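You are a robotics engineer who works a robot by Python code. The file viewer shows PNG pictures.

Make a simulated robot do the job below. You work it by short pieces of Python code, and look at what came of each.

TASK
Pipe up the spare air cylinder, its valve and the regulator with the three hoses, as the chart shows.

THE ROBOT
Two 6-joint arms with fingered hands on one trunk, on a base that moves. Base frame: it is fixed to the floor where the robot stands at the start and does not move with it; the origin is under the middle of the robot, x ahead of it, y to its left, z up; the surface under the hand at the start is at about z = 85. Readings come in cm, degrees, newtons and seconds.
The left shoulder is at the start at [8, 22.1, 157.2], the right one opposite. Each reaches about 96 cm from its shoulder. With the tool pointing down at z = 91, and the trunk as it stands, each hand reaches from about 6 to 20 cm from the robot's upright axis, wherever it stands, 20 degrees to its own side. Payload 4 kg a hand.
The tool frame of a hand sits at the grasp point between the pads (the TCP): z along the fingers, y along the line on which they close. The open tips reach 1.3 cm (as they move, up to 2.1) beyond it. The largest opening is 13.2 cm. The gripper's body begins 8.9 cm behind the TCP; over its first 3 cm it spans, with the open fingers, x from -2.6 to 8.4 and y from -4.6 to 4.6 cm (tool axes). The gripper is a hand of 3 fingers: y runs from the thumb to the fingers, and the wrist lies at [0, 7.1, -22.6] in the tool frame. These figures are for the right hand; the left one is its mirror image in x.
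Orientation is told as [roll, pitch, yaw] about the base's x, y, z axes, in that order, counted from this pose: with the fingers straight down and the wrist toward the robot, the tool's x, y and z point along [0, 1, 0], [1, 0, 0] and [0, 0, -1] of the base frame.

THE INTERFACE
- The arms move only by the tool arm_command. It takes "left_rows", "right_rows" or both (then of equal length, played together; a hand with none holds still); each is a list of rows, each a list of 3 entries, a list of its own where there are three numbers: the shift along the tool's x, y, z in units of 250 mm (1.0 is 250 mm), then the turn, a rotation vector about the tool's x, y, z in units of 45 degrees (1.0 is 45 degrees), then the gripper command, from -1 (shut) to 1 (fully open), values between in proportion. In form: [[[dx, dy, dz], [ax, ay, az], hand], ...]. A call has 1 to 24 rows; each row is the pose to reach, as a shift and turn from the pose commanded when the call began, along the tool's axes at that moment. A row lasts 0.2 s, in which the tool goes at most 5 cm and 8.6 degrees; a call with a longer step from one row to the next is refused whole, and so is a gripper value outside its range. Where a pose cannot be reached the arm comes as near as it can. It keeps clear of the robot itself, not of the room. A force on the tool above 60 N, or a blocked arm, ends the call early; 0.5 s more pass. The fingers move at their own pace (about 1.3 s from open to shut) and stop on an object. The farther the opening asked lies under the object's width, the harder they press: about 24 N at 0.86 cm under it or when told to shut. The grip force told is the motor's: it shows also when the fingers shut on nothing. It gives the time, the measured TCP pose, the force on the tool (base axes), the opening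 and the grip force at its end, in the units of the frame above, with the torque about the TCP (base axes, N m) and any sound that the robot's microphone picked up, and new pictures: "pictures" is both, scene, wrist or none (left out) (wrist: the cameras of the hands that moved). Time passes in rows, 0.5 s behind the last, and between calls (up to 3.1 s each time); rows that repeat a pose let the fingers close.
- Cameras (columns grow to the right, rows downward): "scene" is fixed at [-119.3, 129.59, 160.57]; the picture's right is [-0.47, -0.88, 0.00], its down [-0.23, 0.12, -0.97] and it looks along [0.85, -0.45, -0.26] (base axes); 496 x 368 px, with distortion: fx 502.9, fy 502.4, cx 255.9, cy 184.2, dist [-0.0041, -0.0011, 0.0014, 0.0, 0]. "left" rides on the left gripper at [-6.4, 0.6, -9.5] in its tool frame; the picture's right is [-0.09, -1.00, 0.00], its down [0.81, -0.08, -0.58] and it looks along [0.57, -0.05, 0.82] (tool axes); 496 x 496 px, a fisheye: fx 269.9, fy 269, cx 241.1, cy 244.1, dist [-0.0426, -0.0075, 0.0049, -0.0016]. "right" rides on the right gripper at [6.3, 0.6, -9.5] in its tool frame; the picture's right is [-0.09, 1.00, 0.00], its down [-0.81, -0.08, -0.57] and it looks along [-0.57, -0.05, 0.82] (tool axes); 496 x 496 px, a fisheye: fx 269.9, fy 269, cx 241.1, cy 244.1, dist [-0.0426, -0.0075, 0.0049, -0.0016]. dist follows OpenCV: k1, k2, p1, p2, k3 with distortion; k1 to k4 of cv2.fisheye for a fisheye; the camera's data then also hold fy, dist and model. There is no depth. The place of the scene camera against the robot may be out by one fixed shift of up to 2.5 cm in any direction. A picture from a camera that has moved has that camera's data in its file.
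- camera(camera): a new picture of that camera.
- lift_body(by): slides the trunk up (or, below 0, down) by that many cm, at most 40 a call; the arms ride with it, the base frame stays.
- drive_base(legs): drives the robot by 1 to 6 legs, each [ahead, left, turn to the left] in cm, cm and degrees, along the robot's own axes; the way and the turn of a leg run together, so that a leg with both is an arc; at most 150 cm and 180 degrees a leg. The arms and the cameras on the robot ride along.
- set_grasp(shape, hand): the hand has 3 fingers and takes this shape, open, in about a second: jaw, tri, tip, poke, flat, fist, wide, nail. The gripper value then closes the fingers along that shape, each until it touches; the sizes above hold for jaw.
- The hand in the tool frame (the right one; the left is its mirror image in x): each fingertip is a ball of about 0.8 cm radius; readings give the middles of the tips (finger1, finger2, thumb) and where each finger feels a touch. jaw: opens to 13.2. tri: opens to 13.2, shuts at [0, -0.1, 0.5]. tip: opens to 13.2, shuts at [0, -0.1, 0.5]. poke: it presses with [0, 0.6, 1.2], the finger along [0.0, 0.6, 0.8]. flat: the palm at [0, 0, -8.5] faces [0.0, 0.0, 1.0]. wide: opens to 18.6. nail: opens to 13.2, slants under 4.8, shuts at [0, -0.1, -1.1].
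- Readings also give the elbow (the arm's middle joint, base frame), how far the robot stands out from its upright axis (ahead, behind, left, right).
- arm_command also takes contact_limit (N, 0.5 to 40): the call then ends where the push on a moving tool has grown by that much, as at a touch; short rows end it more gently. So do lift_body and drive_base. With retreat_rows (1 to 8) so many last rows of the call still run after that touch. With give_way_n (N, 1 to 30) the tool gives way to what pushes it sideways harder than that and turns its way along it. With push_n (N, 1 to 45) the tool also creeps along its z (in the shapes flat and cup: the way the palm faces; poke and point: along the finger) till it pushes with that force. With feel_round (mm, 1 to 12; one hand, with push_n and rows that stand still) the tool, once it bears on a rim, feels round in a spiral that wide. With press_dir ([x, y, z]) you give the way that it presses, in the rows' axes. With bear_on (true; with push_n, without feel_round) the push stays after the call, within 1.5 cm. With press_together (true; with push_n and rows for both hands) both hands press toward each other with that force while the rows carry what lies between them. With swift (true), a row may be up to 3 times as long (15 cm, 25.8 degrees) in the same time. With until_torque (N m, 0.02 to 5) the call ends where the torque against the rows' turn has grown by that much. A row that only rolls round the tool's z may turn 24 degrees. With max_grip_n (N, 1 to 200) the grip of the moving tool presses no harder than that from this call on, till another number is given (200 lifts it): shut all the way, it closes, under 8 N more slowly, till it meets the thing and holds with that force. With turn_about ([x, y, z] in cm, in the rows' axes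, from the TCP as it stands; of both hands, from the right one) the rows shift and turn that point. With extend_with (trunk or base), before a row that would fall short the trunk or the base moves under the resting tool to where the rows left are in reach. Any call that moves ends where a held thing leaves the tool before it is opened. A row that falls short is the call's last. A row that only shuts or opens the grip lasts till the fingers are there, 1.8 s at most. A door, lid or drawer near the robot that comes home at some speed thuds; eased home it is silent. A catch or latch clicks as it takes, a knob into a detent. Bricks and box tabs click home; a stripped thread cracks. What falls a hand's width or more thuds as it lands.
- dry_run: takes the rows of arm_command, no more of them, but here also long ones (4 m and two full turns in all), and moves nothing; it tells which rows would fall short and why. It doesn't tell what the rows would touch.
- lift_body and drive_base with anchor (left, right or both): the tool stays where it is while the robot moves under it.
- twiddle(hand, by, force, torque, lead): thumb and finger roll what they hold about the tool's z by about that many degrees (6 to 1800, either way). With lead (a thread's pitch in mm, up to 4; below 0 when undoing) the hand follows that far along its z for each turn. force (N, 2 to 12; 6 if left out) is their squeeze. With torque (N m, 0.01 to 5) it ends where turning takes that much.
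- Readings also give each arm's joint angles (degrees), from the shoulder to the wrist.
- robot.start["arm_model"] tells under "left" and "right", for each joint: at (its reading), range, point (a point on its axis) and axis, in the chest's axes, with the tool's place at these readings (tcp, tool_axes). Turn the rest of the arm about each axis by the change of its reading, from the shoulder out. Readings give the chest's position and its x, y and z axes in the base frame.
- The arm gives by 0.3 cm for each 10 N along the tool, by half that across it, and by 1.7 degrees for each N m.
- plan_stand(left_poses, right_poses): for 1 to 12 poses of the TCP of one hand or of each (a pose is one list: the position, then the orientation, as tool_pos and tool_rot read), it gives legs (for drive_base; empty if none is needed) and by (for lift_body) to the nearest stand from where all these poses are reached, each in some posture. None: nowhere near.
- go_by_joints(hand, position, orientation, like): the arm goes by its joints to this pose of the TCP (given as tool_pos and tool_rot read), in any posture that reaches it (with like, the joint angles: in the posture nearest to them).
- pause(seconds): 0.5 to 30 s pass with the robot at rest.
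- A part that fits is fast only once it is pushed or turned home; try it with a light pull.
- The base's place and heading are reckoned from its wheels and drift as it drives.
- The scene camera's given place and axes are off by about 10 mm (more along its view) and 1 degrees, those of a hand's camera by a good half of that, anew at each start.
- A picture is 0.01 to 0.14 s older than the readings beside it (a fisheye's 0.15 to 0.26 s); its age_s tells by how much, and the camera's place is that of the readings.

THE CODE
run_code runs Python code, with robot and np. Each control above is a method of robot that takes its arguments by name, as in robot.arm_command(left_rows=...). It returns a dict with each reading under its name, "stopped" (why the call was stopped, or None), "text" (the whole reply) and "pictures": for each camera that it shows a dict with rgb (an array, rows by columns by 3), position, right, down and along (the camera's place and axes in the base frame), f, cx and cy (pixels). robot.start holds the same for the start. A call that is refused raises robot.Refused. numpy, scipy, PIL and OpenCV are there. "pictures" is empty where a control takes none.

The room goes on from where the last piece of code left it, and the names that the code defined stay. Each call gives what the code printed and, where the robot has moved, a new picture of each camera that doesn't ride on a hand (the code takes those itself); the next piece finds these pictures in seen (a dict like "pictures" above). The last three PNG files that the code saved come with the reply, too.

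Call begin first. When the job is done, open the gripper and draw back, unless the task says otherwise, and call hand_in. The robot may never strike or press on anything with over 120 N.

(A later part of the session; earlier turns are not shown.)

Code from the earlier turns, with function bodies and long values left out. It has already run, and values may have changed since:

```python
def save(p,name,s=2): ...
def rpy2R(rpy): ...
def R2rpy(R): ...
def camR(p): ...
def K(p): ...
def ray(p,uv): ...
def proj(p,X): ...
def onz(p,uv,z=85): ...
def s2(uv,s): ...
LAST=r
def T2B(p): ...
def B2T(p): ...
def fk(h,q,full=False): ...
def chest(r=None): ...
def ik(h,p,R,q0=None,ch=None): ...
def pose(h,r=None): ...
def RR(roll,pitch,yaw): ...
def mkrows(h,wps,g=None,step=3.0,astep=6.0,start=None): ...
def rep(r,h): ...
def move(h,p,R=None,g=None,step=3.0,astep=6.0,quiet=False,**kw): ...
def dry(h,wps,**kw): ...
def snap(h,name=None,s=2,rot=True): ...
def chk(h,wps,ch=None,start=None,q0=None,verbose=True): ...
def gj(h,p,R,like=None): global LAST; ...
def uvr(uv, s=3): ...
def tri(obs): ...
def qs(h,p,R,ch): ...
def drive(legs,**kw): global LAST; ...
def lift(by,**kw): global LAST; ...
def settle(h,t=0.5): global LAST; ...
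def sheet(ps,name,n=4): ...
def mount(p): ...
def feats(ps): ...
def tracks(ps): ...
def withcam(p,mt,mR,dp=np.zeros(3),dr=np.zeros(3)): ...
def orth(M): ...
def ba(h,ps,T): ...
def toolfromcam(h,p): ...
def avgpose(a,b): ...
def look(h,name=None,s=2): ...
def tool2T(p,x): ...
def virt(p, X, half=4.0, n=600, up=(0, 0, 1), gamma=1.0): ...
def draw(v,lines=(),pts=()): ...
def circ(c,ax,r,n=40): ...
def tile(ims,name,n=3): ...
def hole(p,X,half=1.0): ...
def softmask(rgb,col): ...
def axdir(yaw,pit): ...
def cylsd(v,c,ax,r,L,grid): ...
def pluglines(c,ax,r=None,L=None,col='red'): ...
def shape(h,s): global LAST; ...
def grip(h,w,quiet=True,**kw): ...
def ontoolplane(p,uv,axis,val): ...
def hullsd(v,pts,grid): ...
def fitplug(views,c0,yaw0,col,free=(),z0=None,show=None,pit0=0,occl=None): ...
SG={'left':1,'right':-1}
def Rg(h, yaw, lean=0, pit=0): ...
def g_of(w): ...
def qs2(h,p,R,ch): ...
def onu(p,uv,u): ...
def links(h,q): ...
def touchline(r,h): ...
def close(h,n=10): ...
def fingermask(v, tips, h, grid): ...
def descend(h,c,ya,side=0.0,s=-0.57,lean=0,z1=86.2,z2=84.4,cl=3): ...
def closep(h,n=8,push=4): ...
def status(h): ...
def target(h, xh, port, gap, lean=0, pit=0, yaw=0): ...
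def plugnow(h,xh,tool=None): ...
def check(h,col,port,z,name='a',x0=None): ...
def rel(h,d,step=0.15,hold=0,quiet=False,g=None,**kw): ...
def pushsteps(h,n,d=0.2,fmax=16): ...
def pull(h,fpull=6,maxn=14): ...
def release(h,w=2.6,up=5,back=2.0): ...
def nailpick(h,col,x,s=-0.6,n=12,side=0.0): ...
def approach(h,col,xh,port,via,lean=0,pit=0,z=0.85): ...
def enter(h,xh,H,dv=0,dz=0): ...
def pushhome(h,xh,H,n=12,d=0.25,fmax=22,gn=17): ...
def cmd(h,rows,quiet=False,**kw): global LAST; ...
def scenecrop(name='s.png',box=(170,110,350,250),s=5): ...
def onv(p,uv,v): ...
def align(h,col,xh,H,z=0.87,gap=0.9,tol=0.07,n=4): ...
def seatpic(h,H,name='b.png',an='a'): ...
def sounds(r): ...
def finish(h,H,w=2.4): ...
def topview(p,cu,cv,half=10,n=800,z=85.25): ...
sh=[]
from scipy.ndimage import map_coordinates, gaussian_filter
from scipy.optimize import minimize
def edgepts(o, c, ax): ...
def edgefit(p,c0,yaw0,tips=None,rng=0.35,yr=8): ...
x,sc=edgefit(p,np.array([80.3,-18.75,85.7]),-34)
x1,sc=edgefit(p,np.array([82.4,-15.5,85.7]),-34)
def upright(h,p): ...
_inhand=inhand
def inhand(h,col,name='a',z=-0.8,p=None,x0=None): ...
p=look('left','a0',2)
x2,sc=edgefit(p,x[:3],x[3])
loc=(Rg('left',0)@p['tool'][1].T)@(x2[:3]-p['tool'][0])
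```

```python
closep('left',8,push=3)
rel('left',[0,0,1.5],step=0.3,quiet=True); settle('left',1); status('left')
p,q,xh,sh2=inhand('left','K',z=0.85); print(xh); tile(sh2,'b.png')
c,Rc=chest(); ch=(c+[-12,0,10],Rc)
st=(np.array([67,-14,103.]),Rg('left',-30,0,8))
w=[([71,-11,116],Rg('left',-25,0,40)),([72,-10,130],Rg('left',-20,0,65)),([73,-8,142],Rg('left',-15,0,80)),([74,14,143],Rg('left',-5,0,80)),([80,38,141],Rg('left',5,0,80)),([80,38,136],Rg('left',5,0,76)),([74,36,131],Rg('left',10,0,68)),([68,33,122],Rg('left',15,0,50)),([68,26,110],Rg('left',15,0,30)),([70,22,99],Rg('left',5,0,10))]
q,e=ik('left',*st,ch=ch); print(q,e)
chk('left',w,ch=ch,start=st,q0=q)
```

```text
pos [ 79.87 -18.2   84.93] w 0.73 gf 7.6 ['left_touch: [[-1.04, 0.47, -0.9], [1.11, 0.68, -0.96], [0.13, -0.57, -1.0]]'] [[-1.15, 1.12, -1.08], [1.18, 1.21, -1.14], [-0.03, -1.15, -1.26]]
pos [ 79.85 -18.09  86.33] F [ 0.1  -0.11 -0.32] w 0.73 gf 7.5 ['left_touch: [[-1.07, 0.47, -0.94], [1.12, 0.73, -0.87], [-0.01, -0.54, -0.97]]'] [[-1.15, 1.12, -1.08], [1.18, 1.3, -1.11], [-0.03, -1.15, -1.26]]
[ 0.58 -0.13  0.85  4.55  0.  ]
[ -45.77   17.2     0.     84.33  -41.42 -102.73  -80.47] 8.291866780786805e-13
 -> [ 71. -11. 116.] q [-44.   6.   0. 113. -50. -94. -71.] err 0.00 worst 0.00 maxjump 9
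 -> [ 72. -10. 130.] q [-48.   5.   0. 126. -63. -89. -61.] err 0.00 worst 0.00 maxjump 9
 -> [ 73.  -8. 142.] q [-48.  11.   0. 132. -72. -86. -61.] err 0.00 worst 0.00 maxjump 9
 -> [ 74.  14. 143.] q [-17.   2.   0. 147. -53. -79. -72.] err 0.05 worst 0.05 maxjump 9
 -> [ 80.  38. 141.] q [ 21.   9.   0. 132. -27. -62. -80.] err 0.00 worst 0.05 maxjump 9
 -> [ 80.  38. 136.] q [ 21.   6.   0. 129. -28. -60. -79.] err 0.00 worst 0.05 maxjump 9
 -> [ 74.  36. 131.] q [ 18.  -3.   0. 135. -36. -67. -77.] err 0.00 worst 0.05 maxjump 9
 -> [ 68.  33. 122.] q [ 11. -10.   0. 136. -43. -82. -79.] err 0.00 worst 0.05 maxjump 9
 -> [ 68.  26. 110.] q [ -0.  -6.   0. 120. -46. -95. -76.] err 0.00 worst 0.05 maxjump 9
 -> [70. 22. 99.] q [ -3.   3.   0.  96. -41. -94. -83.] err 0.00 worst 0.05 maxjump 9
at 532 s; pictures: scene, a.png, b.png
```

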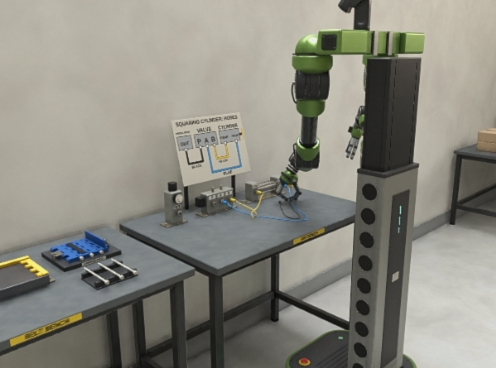

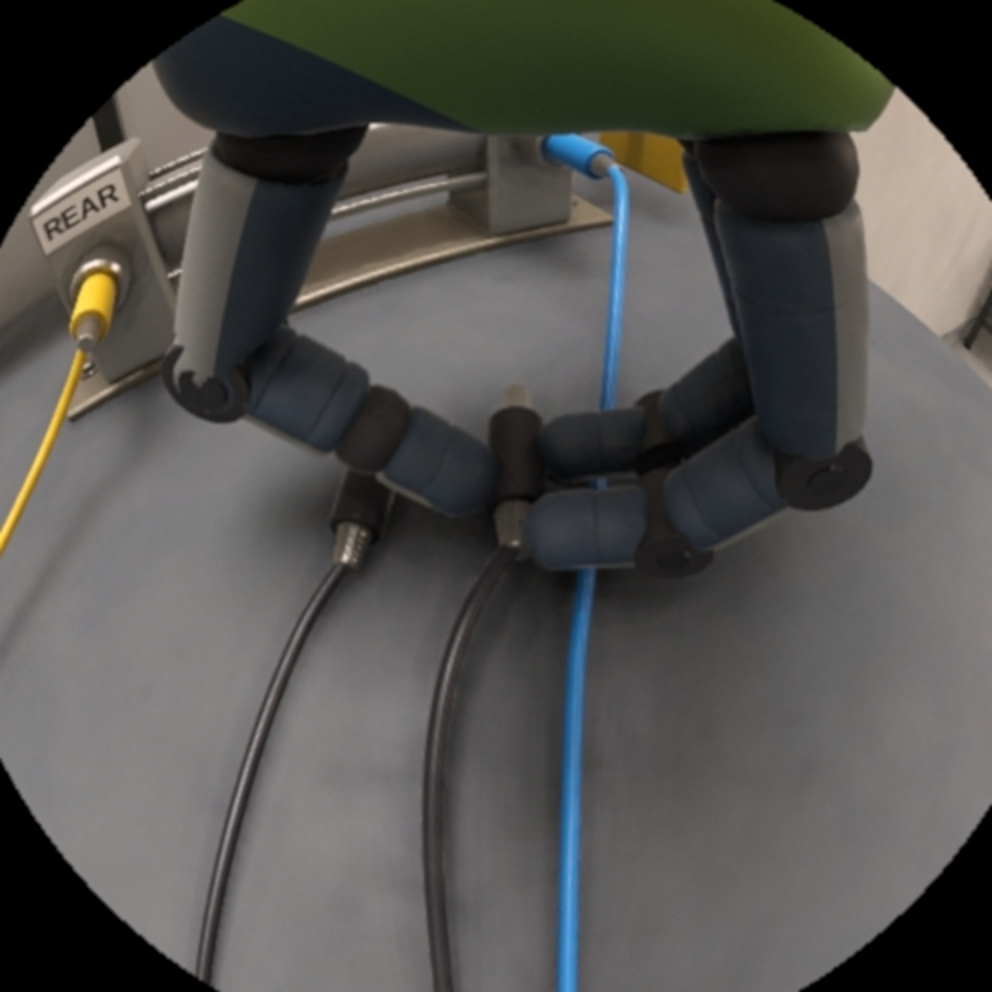

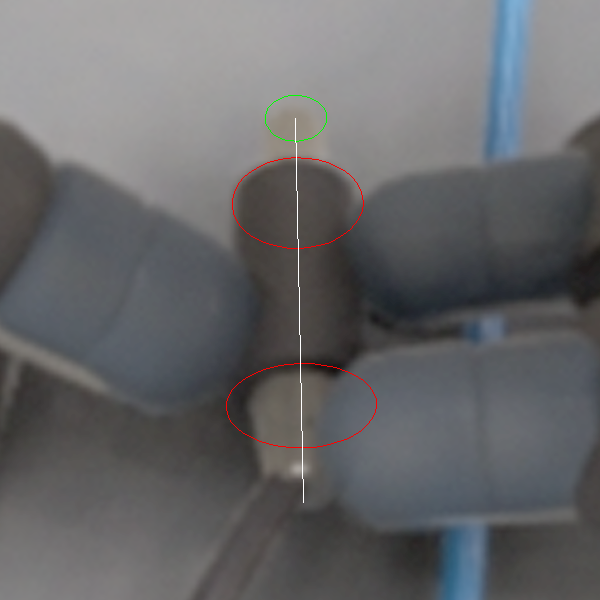

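```python
w=[([79.5,-18.5,88],Rg('left',-36)),([76,-25.5,88],Rg('left',-45)),([76,-25.5,86],Rg('left',-45)),([76,-25.5,84.5],Rg('left',-45))]
q_,e=chk('left',w); print(links('left',q_))
if e<0.1:
    for p_,R_ in w[:3]: move('left',p_,R_,step=0.8,astep=2,quiet=True)
    move('left',*w[3],step=0.15,contact_limit=3,quiet=True)
    grip('left',2.2); settle('left'); status('left')
    p=look('left','a0',2); c0,ax=plugnow('left',xh,p['tool']); c0[2]=85.7
    x2,sc=edgefit(p,c0,np.degrees(np.arctan2(ax[1],ax[0])),rng=0.5,yr=12); loc=(Rg('left',0)@p['tool'][1].T)@(x2[:3]-p['tool'][0]); print('plug',x2[:4],'in hand',loc)
    draw(virt(p,x2[:3],4.5,700,gamma=.6),pluglines(x2[:3],axdir(x2[3],0))).save('b.png')
```

```text
-> [ 79.5 -18.5  88. ] q [-48.  28.   0.  60. -39. -96. -80.] err 0.00 worst 0.00 maxjump 4
 -> [ 76.  -25.5  88. ] q [-55.  33.   0.  52. -39. -93. -79.] err 0.00 worst 0.00 maxjump 5
 -> [ 76.  -25.5  86. ] q [-55.  34.   0.  47. -39. -89. -76.] err 0.00 worst 0.00 maxjump 5
 -> [ 76.  -25.5  84.5] q [-55.  35.   0.  42. -39. -87. -74.] err 0.00 worst 0.00 maxjump 5
[[ 38.49  16.38 147.  ]
 [ 52.52  -3.79 118.42]
 [ 58.12 -11.86 112.27]
 [ 71.   -30.51 107.06]
 [ 74.18 -27.32 101.7 ]
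 [ 76.   -25.5   84.5 ]]
  >> stopped in row 10 (left hand): the force on the tool changed by as much as was asked; the commanded pose now lies on the row's line, as far along as the tool got
pos [ 75.95 -25.47  84.92] F [0.18 0.2  0.02] w 2.31 gf 0.0 [] [[-1.27, 1.87, -1.02], [1.26, 1.86, -1.15], [0.0, -2.04, -1.13]]
plug [ 76.47 -25.88  85.7  -43.34] in hand [0.65 0.09 0.8 ]
at 542 s; pictures: scene, a0.png, b.png
```

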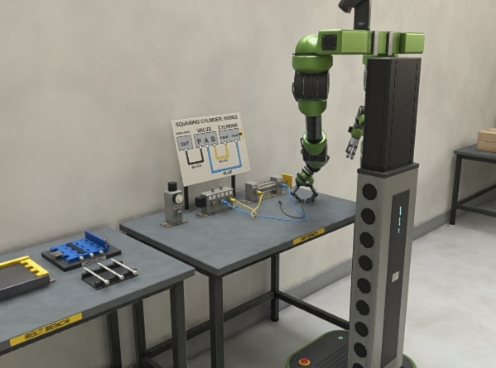

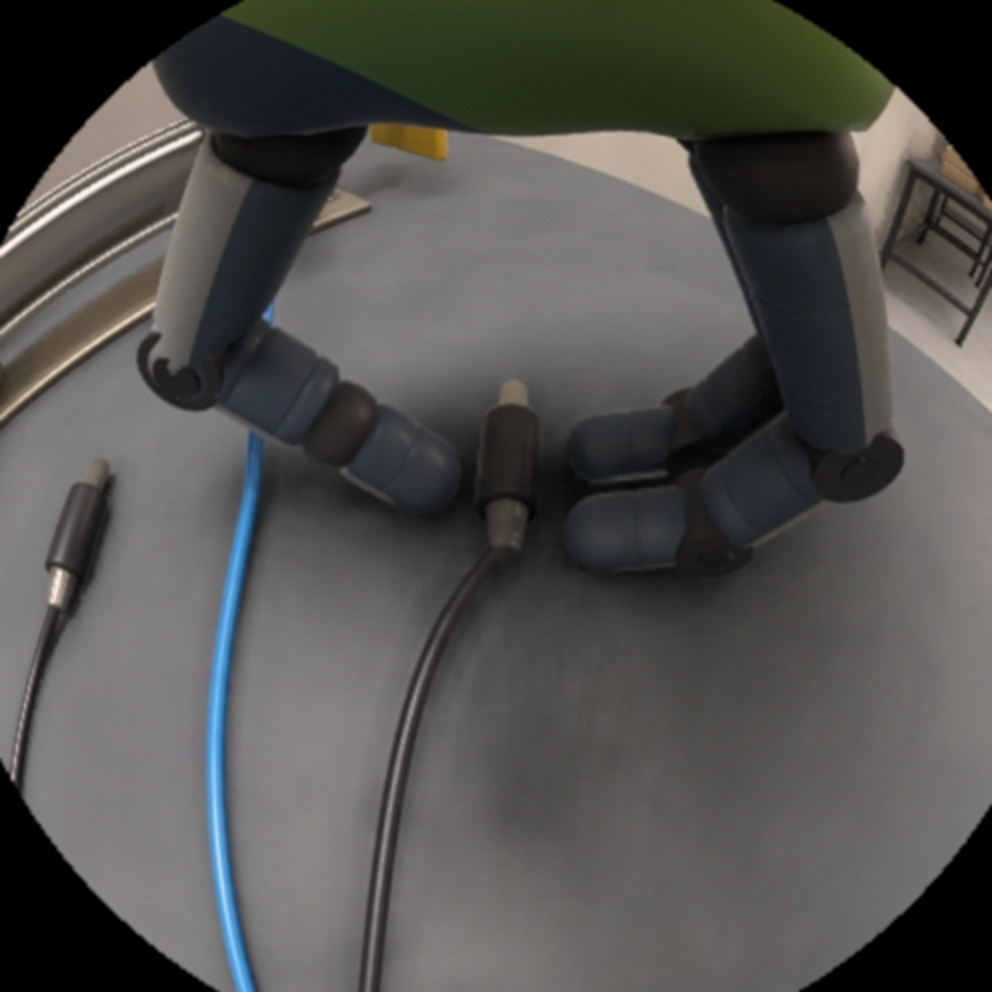

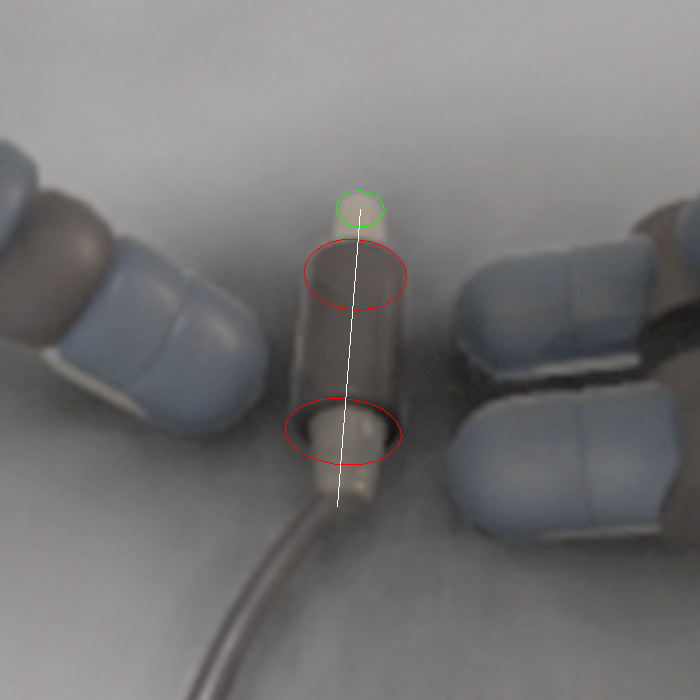

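```python
rel('left',0.12*axdir(-45,0)+[0,0,0.1],quiet=True)
rel('left',[0,0,-0.8],step=0.08,contact_limit=4,quiet=True); settle('left'); status('left')
closep('left',8,push=6)
rel('left',[0,0,1.2],step=0.3,quiet=True); grip('left',None,max_grip_n=9); settle('left',1); status('left')
p,q,xh,sh2=inhand('left','K',z=0.85); print(xh); tile(sh2,'b.png')
```

```text
>> stopped in row 7 (left hand): the force on the tool changed by as much as was asked; the commanded pose now lies on the row's line, as far along as the tool got
pos [ 76.07 -25.55  84.87] F [-0.26 -0.8   1.92] w 2.28 gf 0.1 ['left_touch: [-, -, [0.07, -1.92, -0.05]]'] [[-1.27, 1.87, -1.02], [1.26, 1.86, -1.15], [0.0, -2.04, -1.13]]
pos [ 76.08 -25.47  84.61] w 0.96 gf 8.3 ['left_touch: [[-1.11, 0.67, -0.92], [1.1, 0.66, -1.09], [-0.1, -0.68, -0.97]]'] [[-1.19, 1.17, -1.08], [1.26, 1.34, -1.1], [-0.01, -1.17, -1.29]]
pos [ 76.03 -25.56  85.64] F [-0.21 -0.17 -0.52] w 0.86 gf 9.2 ['left_touch: [[-1.05, 0.64, -1.05], [1.1, 0.74, -1.12], [0.03, -0.47, -1.02]]'] [[-1.19, 1.17, -1.08], [1.19, 1.31, -1.2], [0.0, -1.18, -1.21]]
[ 0.68 -0.17  0.85  6.08  0.  ]
at 550 s; pictures: scene, a.png, b.png
```

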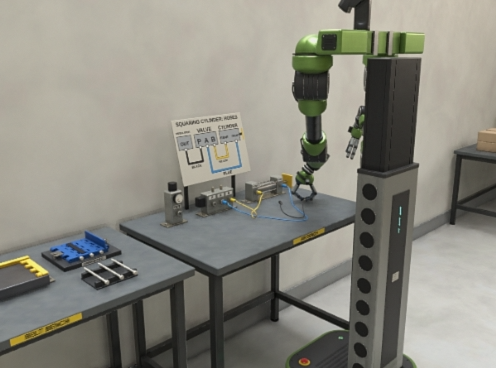

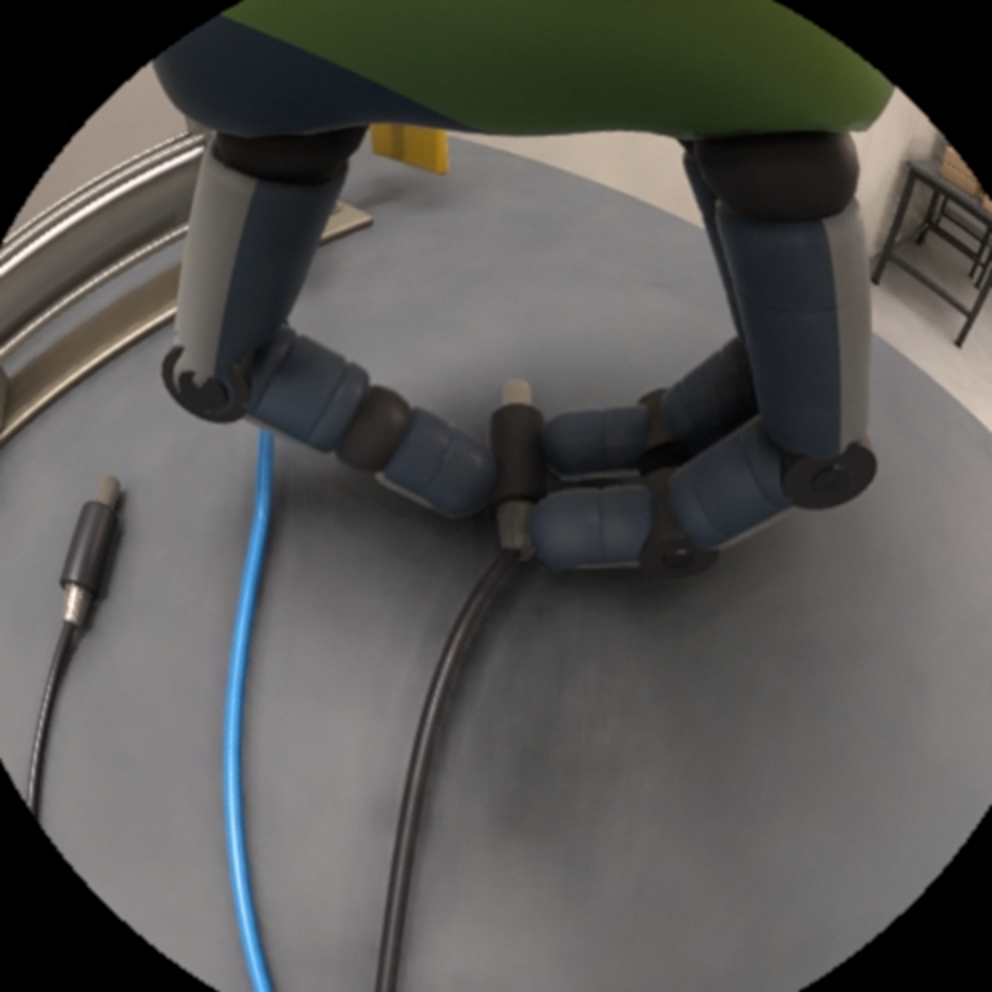

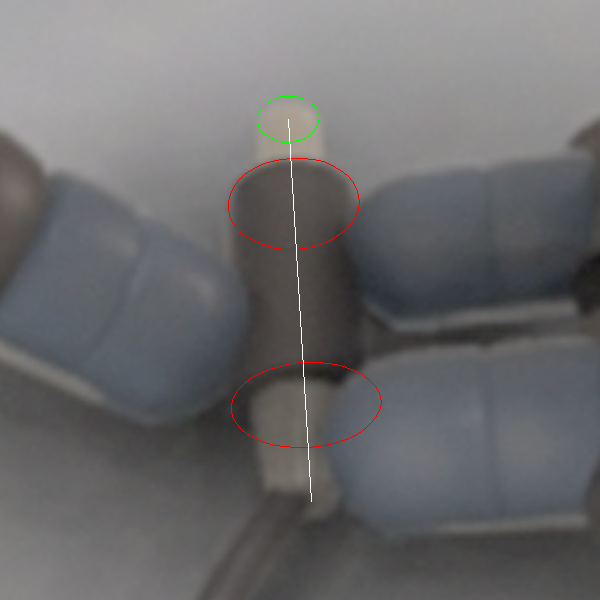

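```python
w=[([77,-22,91],Rg('left',-40,0,3)),([81,-15,94],Rg('left',-30,0,8))]
q_,e=chk('left',w)
if e<0.1:
    for p_,R_ in w: move('left',p_,R_,step=1.5,astep=3,quiet=True)
    drive([[-12,0,0]]); lift(10)
    w=[([71,-11,116],Rg('left',-25,0,40)),([72,-10,130],Rg('left',-20,0,65)),([73,-8,142],Rg('left',-15,0,80))]
    q_,e=chk('left',w)
    if e<0.1:
        for p_,R_ in w: move('left',p_,R_,step=1.0,astep=2.5,quiet=True)
        settle('left',1); status('left'); p=look('right','r',2); scenecrop(box=(170,70,350,250))
```

```text
-> [ 77. -22.  91.] q [-53.  26.   0.  68. -40. -99. -81.] err 0.00 worst 0.00 maxjump 12
 -> [ 81. -15.  94.] q [ -45.   21.    0.   81.  -41. -103.  -81.] err 0.00 worst 0.00 maxjump 12
base [18.65 -5.34] 0.09999999999999787 chest [ 18.91  -5.46 146.73]
left t 555.8 pos [ 68.96 -15.17  93.86] rpy [   8.1   -0.1 -119.8] F [ 1.14 -0.04 -0.1 ] w 0.79 gf 9.1 q [-45.5, 20.7, 0.0, 81.3, -41.6, -102.8, -80.7] stopped None
  >> left_touch: [[-1.13, 0.6, -0.84], [1.09, 0.66, -1.06], [0.05, -0.51, -1.1]]
right t 555.8 pos [ 59.95 -56.1  105.89] rpy [-17.9   0.  130. ] F [ 0.13 -0.25  0.1 ] w 13.19 gf 0.1 q [50.3, 4.3, 0.0, 123.3, 14.0, -86.2, -169.5] stopped None
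  >> left_touch: [[-1.13, 0.6, -0.84], [1.09, 0.66, -1.06], [0.05, -0.51, -1.1]]
chest [ 18.85  -5.4  156.81]
left t 557.4 pos [ 68.85 -15.07 103.89] rpy [   8.1    0.  -119.8] F [-0.31 -0.32 -0.7 ] w 0.79 gf 9.0 q [-45.5, 20.6, 0.0, 81.1, -41.6, -102.7, -80.6] stopped None
  >> left_touch: [[-1.14, 0.57, -0.9], [1.06, 0.76, -1.08], [0.09, -0.52, -1.07]]
right t 557.4 pos [ 59.82 -56.16 115.81] rpy [-17.9  -0.1 130.2] F [ 0.87 -0.58  0.2 ] w 13.19 gf 0.1 q [50.3, 4.3, 0.0, 123.1, 14.0, -86.0, -169.5] stopped None
  >> left_touch: [[-1.14, 0.57, -0.9], [1.06, 0.76, -1.08], [0.09, -0.52, -1.07]]
 -> [ 71. -11. 116.] q [-44.   6.   0. 113. -50. -94. -71.] err 0.00 worst 0.00 maxjump 10
 -> [ 72. -10. 130.] q [-48.   5.   0. 126. -63. -89. -61.] err 0.00 worst 0.00 maxjump 10
 -> [ 73.  -8. 142.] q [-48.  11.   0. 132. -72. -86. -61.] err 0.00 worst 0.00 maxjump 10
pos [ 73.11  -8.04 142.12] F [-0.32  0.21 -0.55] w 0.79 gf 9.0 ['left_touch: [[-1.04, 0.54, -0.91], [1.07, 0.73, -1.01], [0.16, -0.57, -0.96]]'] [[-1.19, 1.17, -1.08], [1.19, 1.31, -1.2], [0.0, -1.18, -1.21]]
at 570 s; pictures: scene, r.png, s.png
```

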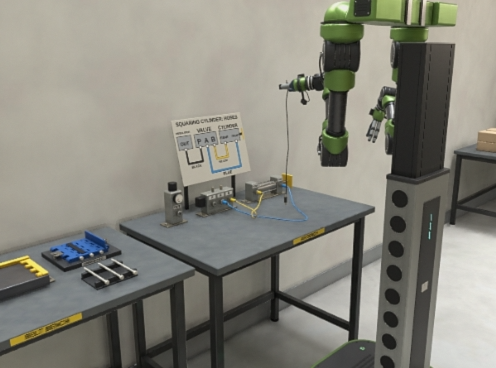

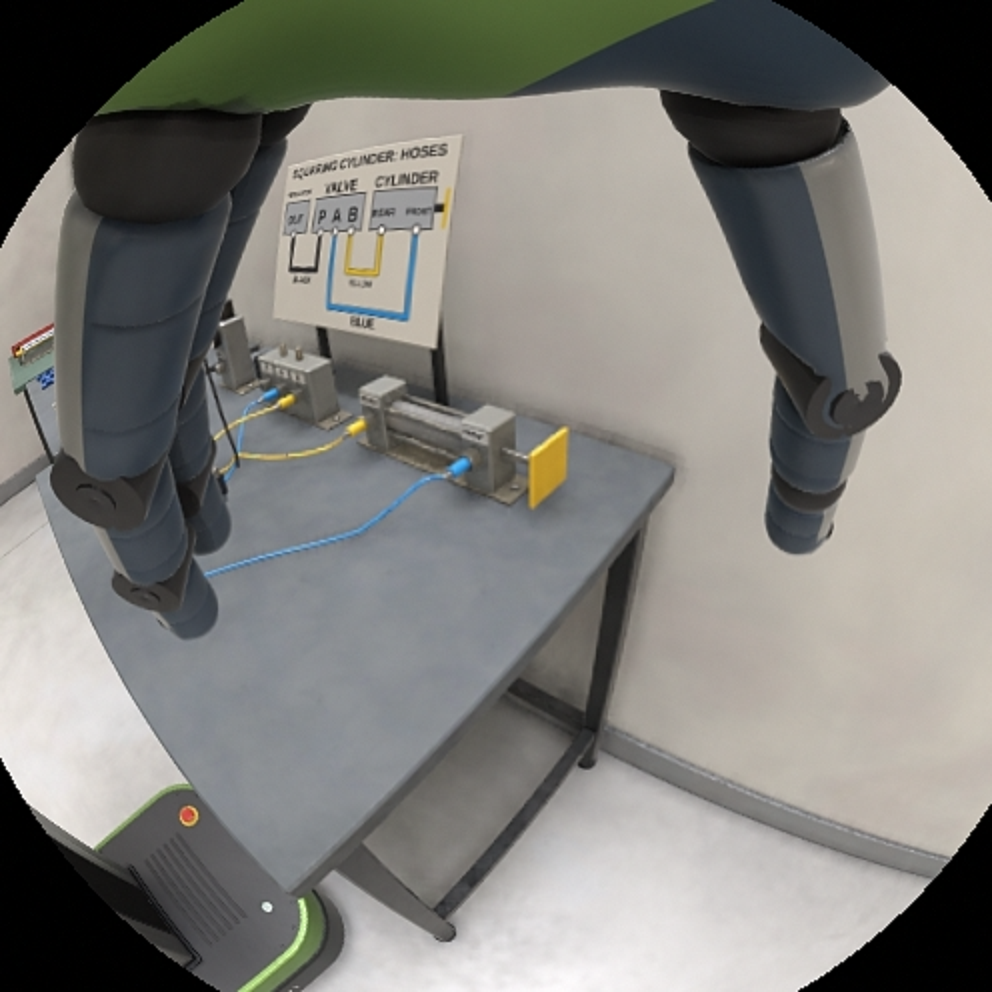

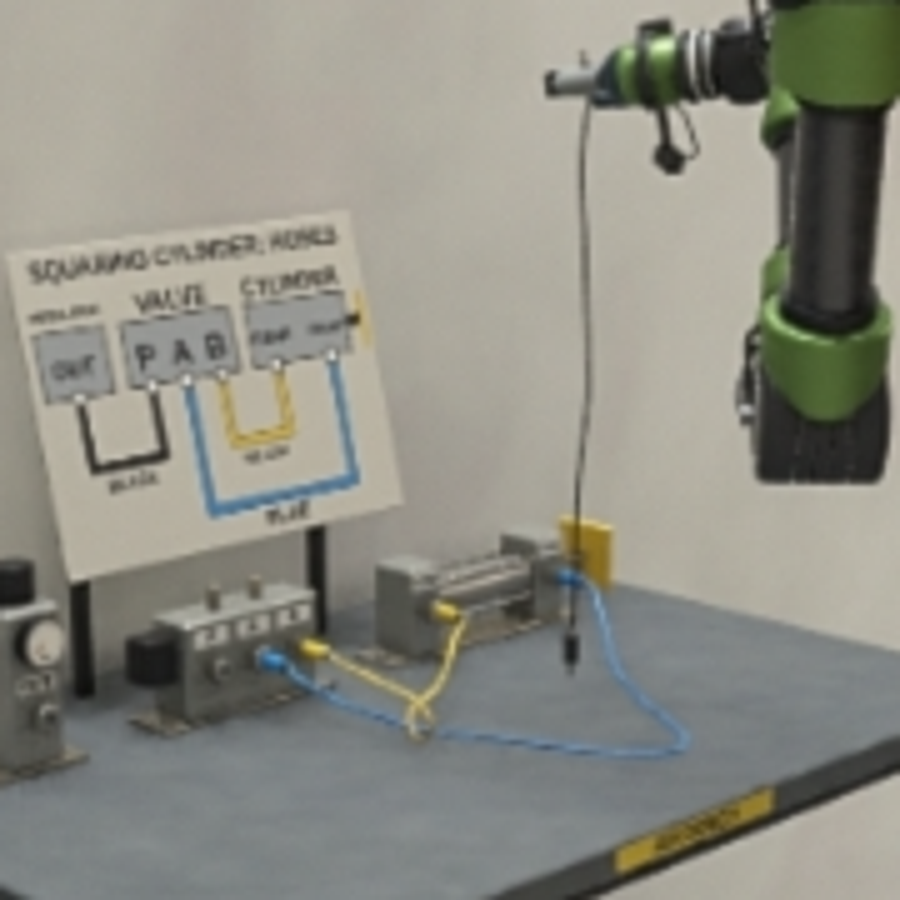

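```python
drive([[-6,0,0]],contact_limit=15)
w=[([69,14,143.5],Rg('left',-5,0,80)),([73,30,143],Rg('left',0,0,80)),([79,39,141],Rg('left',5,0,80))]
w2=[([79,39,137],Rg('left',5,0,76)),([73,37,132],Rg('left',10,0,68)),([66,34,123],Rg('left',15,0,50))]
q_,e=chk('left',w+w2)
if e<0.1:
    for p_,R_ in w: move('left',p_,R_,step=0.9,astep=2.5,quiet=True)
    settle('left',2); scenecrop('s0.png',box=(150,70,330,250),s=4)
    for p_,R_ in w2: move('left',p_,R_,step=0.6,astep=2,quiet=True)
    settle('left',1); status('left'); scenecrop(box=(150,100,330,260))
```

```text
base [12.14 -5.38] 0.0 chest [ 12.67  -5.36 156.62]
left t 575.6 pos [ 66.99  -7.96 142.13] rpy [  80.    -0.1 -105.1] F [ 0.1  -0.03  0.1 ] w 0.79 gf 9.0 q [-48.2, 11.6, 0.0, 132.0, -72.2, -86.7, -61.6] stopped None
  >> left_touch: [[-1.14, 0.64, -0.89], [1.07, 0.7, -0.94], [0.06, -0.49, -1.03]]
right t 575.6 pos [ 53.84 -56.11 115.88] rpy [-17.9   0.  130.2] F [ 0.52 -0.69 -1.4 ] w 13.19 gf 0.1 q [50.2, 4.5, 0.0, 123.1, 13.9, -86.1, -169.4] stopped None
  >> left_touch: [[-1.14, 0.64, -0.89], [1.07, 0.7, -0.94], [0.06, -0.49, -1.03]]
 -> [ 69.   14.  143.5] q [-16.   5.   0. 146. -52. -79. -73.] err 0.00 worst 0.00 maxjump 7
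 -> [ 73.  30. 143.] q [ 12.   9.   0. 138. -30. -69. -80.] err 0.00 worst 0.00 maxjump 8
 -> [ 79.  39. 141.] q [ 20.  16.   0. 122. -29. -61. -77.] err 0.00 worst 0.00 maxjump 8
 -> [ 79.  39. 137.] q [ 20.  14.   0. 120. -30. -60. -78.] err 0.00 worst 0.00 maxjump 8
 -> [ 73.  37. 132.] q [ 16.   5.   0. 128. -37. -68. -77.] err 0.00 worst 0.00 maxjump 8
 -> [ 66.  34. 123.] q [ 11.  -2.   0. 131. -43. -83. -80.] err 0.00 worst 0.00 maxjump 8
pos [ 65.87  33.92 122.85] F [ 0.08 -0.01 -0.38] w 0.68 gf 9.4 ['left_touch: [[-1.1, 0.57, -0.9], [1.12, 0.71, -0.95], [0.11, -0.45, -0.99]]'] [[-1.19, 1.17, -1.08], [1.17, 1.26, -1.08], [-0.01, -1.13, -1.2]]
at 606 s; pictures: scene, s0.png, s.png
```

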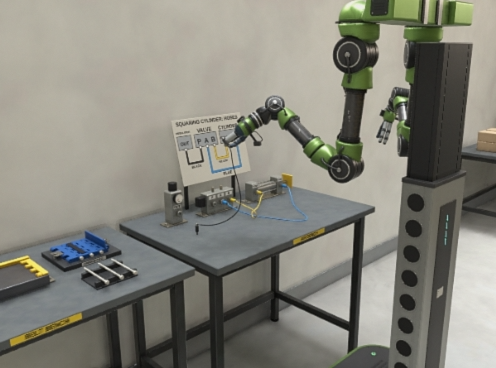

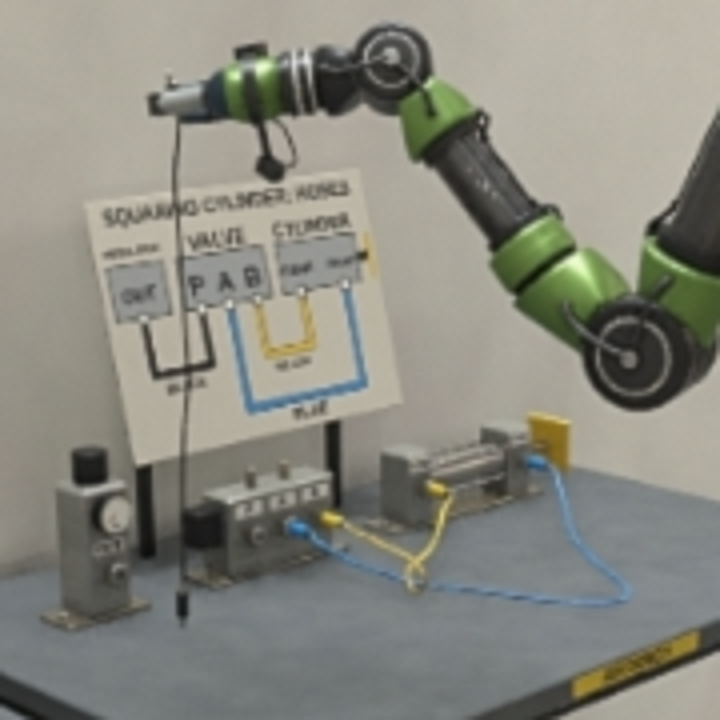

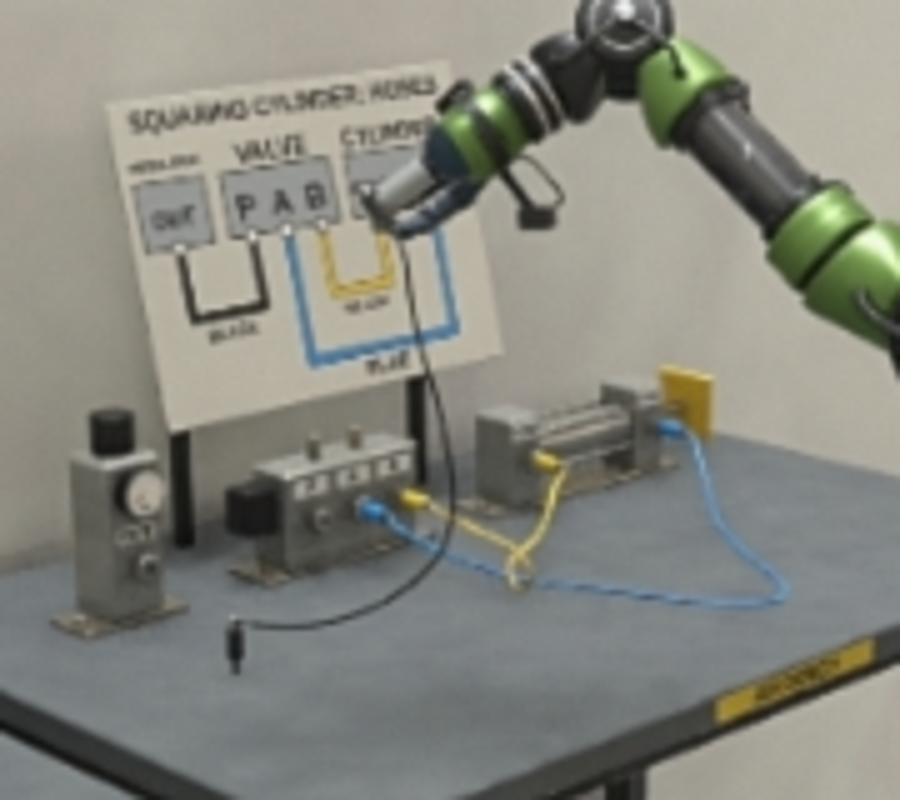

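```python
w=[([58,33,119],Rg('left',15,0,45))]
q_,e=chk('left',w); print(links('left',q_))
if e<0.1:
    for p_,R_ in w: move('left',p_,R_,step=1.0,astep=2.5,quiet=True)
    settle('left',0.5); status('left'); scenecrop(box=(150,100,330,260)); look('left','a',2)
```

```text
-> [ 58.  33. 119.] q [ 13. -15.   0. 138. -42. -82. -81.] err 0.00 worst 0.00 maxjump 6
[[ 20.25  16.53 156.85]
 [ 14.37  15.26 119.64]
 [ 25.35  17.75 122.38]
 [ 44.43  22.04 134.96]
 [ 46.92  27.37 131.17]
 [ 58.    33.   119.  ]]
pos [ 58.    32.98 119.09] F [ 0.09 -0.27 -0.15] w 0.68 gf 8.9 ['left_touch: [[-1.15, 0.62, -0.89], [1.15, 0.7, -0.86], [0.02, -0.53, -0.98]]'] [[-1.19, 1.17, -1.08], [1.17, 1.26, -1.08], [-0.01, -1.13, -1.2]]
at 610 s; pictures: scene, s.png, a.png
```

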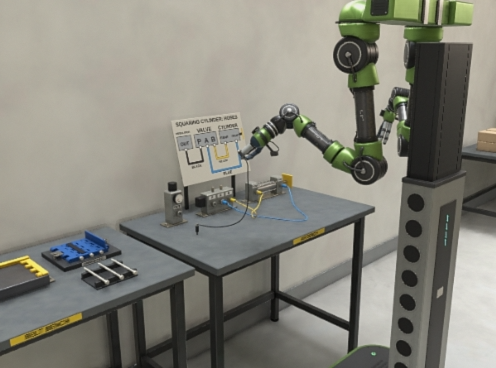

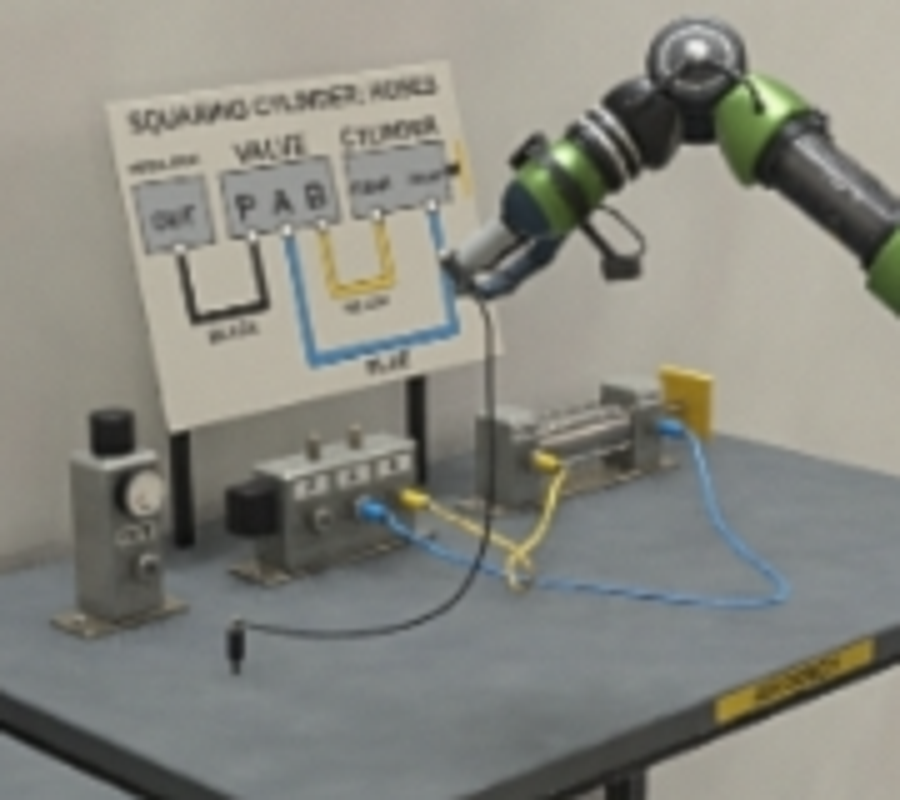

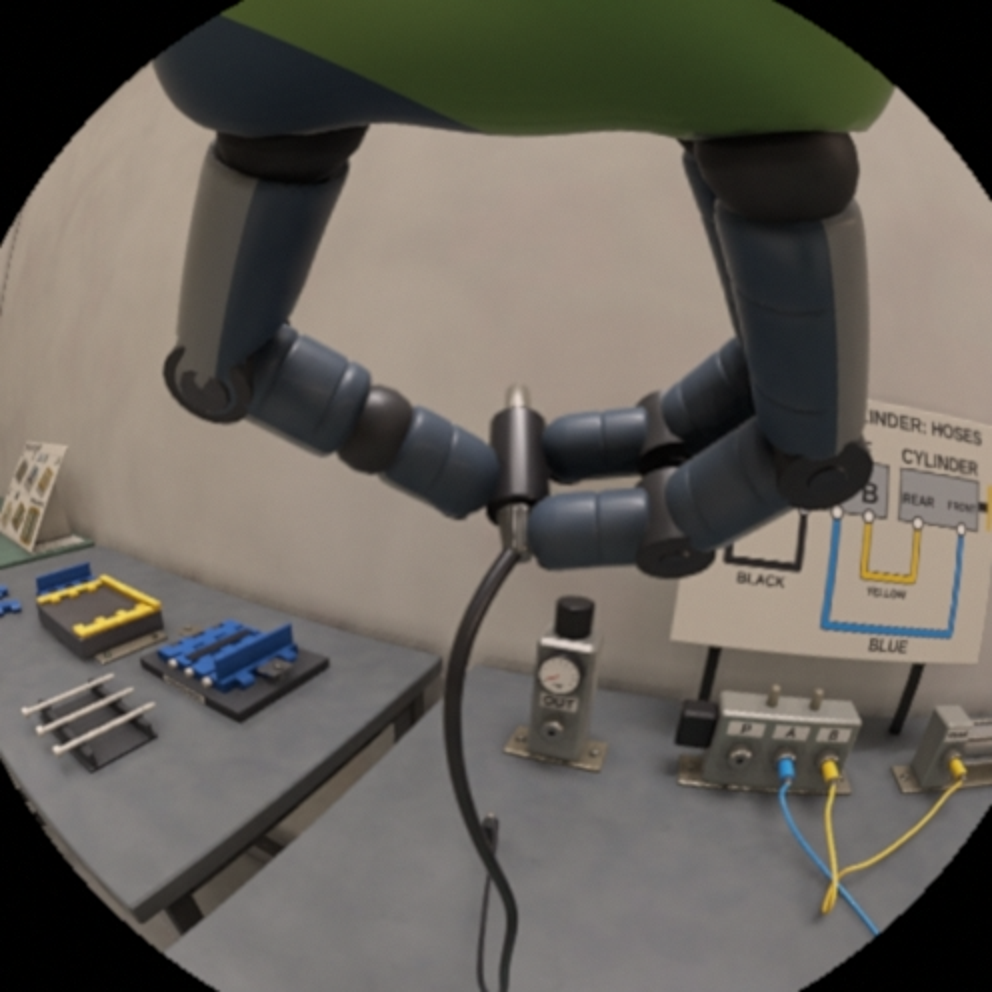

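```python
w=[([62,28,106],Rg('left',15,0,25)),([65,24,95],Rg('left',10,0,8)),([67,23,89],Rg('left',5,0,2))]
q_,e=chk('left',w); print(links('left',q_))
if e<0.1:
    for p_,R_ in w: move('left',p_,R_,step=1.5,astep=3,quiet=True)
    settle('left',0.5); status('left'); scenecrop(box=(150,140,330,260)); look('left','a',2)
```

```text
-> [ 62.  28. 106.] q [  3.  -5.   0. 113. -44. -92. -78.] err 0.00 worst 0.00 maxjump 9
 -> [65. 24. 95.] q [ -0.   7.   0.  85. -41. -92. -78.] err 0.00 worst 0.00 maxjump 11
 -> [67. 23. 89.] q [ -1.  15.   0.  64. -40. -84. -77.] err 0.00 worst 0.00 maxjump 11
[[ 20.4   16.54 156.81]
 [ 33.95  16.4  121.64]
 [ 44.    16.25 115.87]
 [ 66.85  15.88 111.54]
 [ 66.64  20.39 106.18]
 [ 67.01  23.    89.  ]]
pos [66.97 22.92 89.02] F [ 0.04  0.33 -0.14] w 0.67 gf 8.4 ['left_touch: [[-1.12, 0.6, -0.98], [1.1, 0.76, -0.94], [0.03, -0.46, -0.98]]'] [[-1.19, 1.17, -1.08], [1.17, 1.26, -1.08], [-0.01, -1.13, -1.2]]
at 617 s; pictures: scene, s.png, a.png
```

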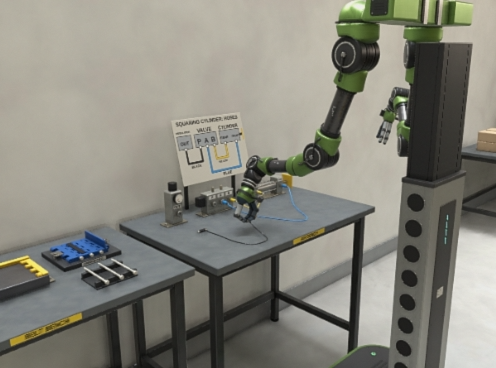

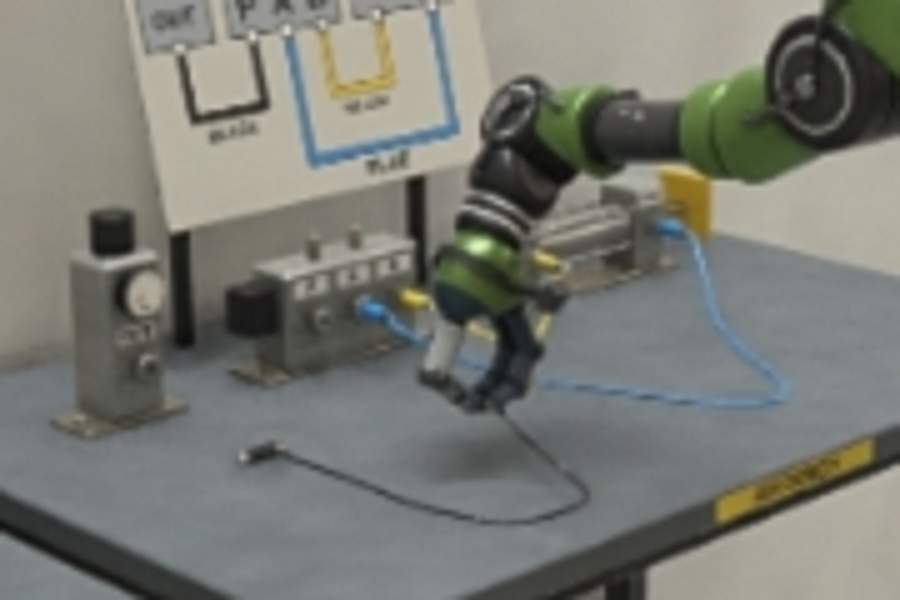

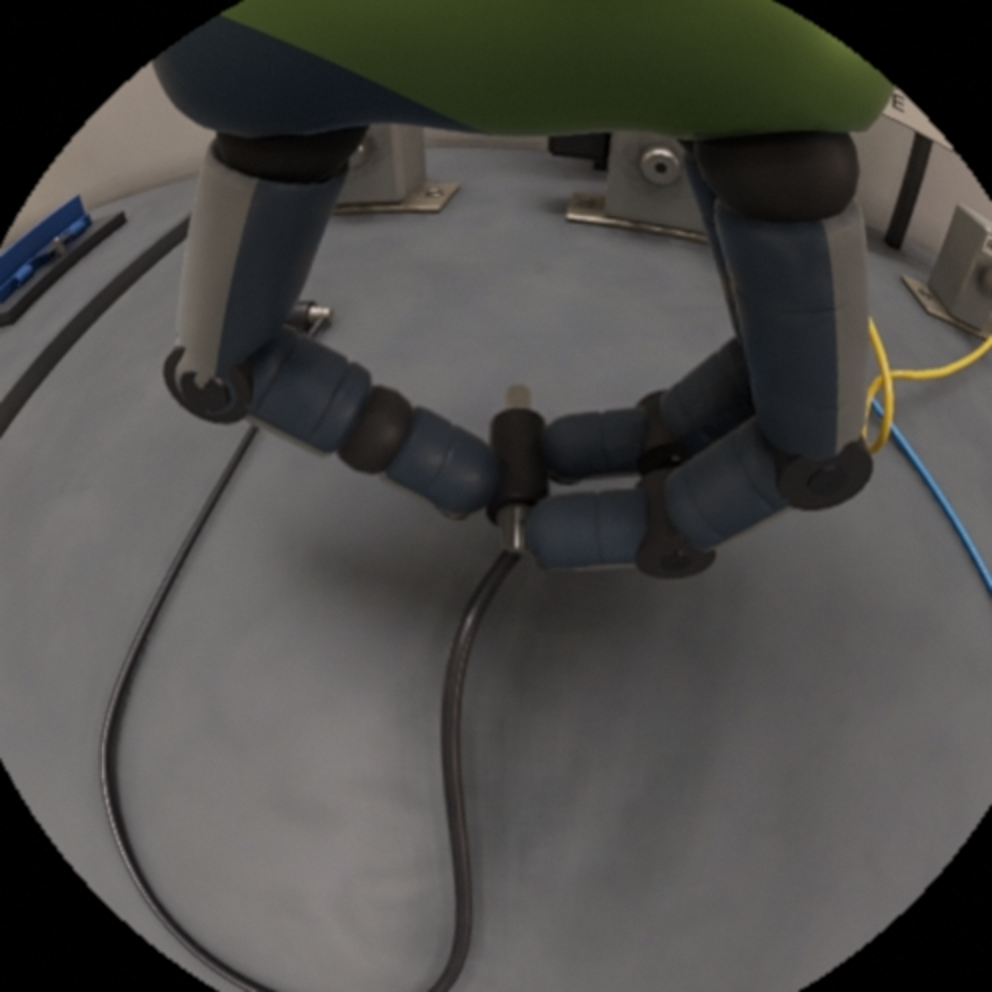

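```python
w=[([63,20,99],Rg('left',0,0,5))]
q_,e=chk('left',w)
if e<0.1:
    move('left',*w[0],step=1.5,quiet=True)
    drive([[0,6,0],[17.5,0,0]]); lift(-10)
    w=[([80,26,86.2],Rg('left',0))]
    q_,e=chk('left',w)
    if e<0.1:
        move('left',*w[0],step=1,astep=2,quiet=True)
        move('left',[80,26,84.4],step=0.15,contact_limit=3,quiet=True)
        grip('left',2.3); settle('left'); status('left')
        p=look('left','a0',2); c0,ax=plugnow('left',xh,p['tool']); c0[2]=85.68
        x2,sc=edgefit(p,c0,np.degrees(np.arctan2(ax[1],ax[0])),rng=0.5,yr=12); loc=(Rg('left',0)@p['tool'][1].T)@(x2[:3]-p['tool'][0]); print('plug',x2[:4],'in hand',loc)
        draw(virt(p,x2[:3],4.5,700,gamma=.6),pluglines(x2[:3],axdir(x2[3],0))).save('b.png')
```

```text
-> [63. 20. 99.] q [ -5.   4.   0.  96. -40. -97. -89.] err 0.00 worst 0.00 maxjump 11
base [29.73  1.38] 0.3000000000000007 chest [ 30.12   0.69 156.8 ]
left t 622.2 pos [80.21 26.   98.95] rpy [  5.1   0.1 -89.9] F [1.54 0.25 1.4 ] w 0.67 gf 9.5 q [-5.6, 3.3, 0.0, 96.2, -40.7, -97.0, -88.6] stopped None
  >> left_touch: [[-1.06, 0.59, -0.86], [1.15, 0.68, -0.85], [0.09, -0.58, -0.97]]
right t 622.2 pos [ 71.05 -50.14 115.96] rpy [-17.9   0.1 130.1] F [-0.44 -0.07  0.5 ] w 13.19 gf 0.1 q [50.4, 4.4, 0.0, 123.2, 14.0, -86.2, -169.5] stopped None
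  >> left_touch: [[-1.06, 0.59, -0.86], [1.15, 0.68, -0.85], [0.09, -0.58, -0.97]]
chest [ 30.44   0.68 146.81]
left t 623.8 pos [80.44 26.12 89.01] rpy [  5.    0.1 -89.9] F [0.02 0.73 0.5 ] w 0.67 gf 8.8 q [-5.6, 3.3, 0.0, 96.3, -40.7, -97.0, -88.6] stopped None
  >> left_touch: [[-1.15, 0.59, -0.78], [1.11, 0.68, -0.97], [0.15, -0.55, -1.02]]
right t 623.8 pos [ 71.28 -50.08 106.06] rpy [-18.    0.1 130.1] F [0.85 0.05 0.2 ] w 13.19 gf 0.1 q [50.4, 4.3, 0.0, 123.2, 14.0, -86.1, -169.5] stopped None
  >> left_touch: [[-1.15, 0.59, -0.78], [1.11, 0.68, -0.97], [0.15, -0.55, -1.02]]
 -> [80.  26.  86.2] q [ -5.   6.   0.  88. -40. -96. -89.] err 0.00 worst 0.00 maxjump 8
  >> stopped in row 11 (left hand): the force on the tool changed by as much as was asked; the commanded pose now lies on the row's line, as far along as the tool got
pos [79.89 25.98 84.98] F [0.16 0.1  0.18] w 2.28 gf 0.1 [] [[-1.27, 1.98, -1.11], [1.15, 1.93, -1.04], [0.0, -2.02, -1.19]]
plug [80.73 25.92 85.68  7.59] in hand [0.83 0.02 0.73]
at 629 s; pictures: scene, a0.png, b.png
```

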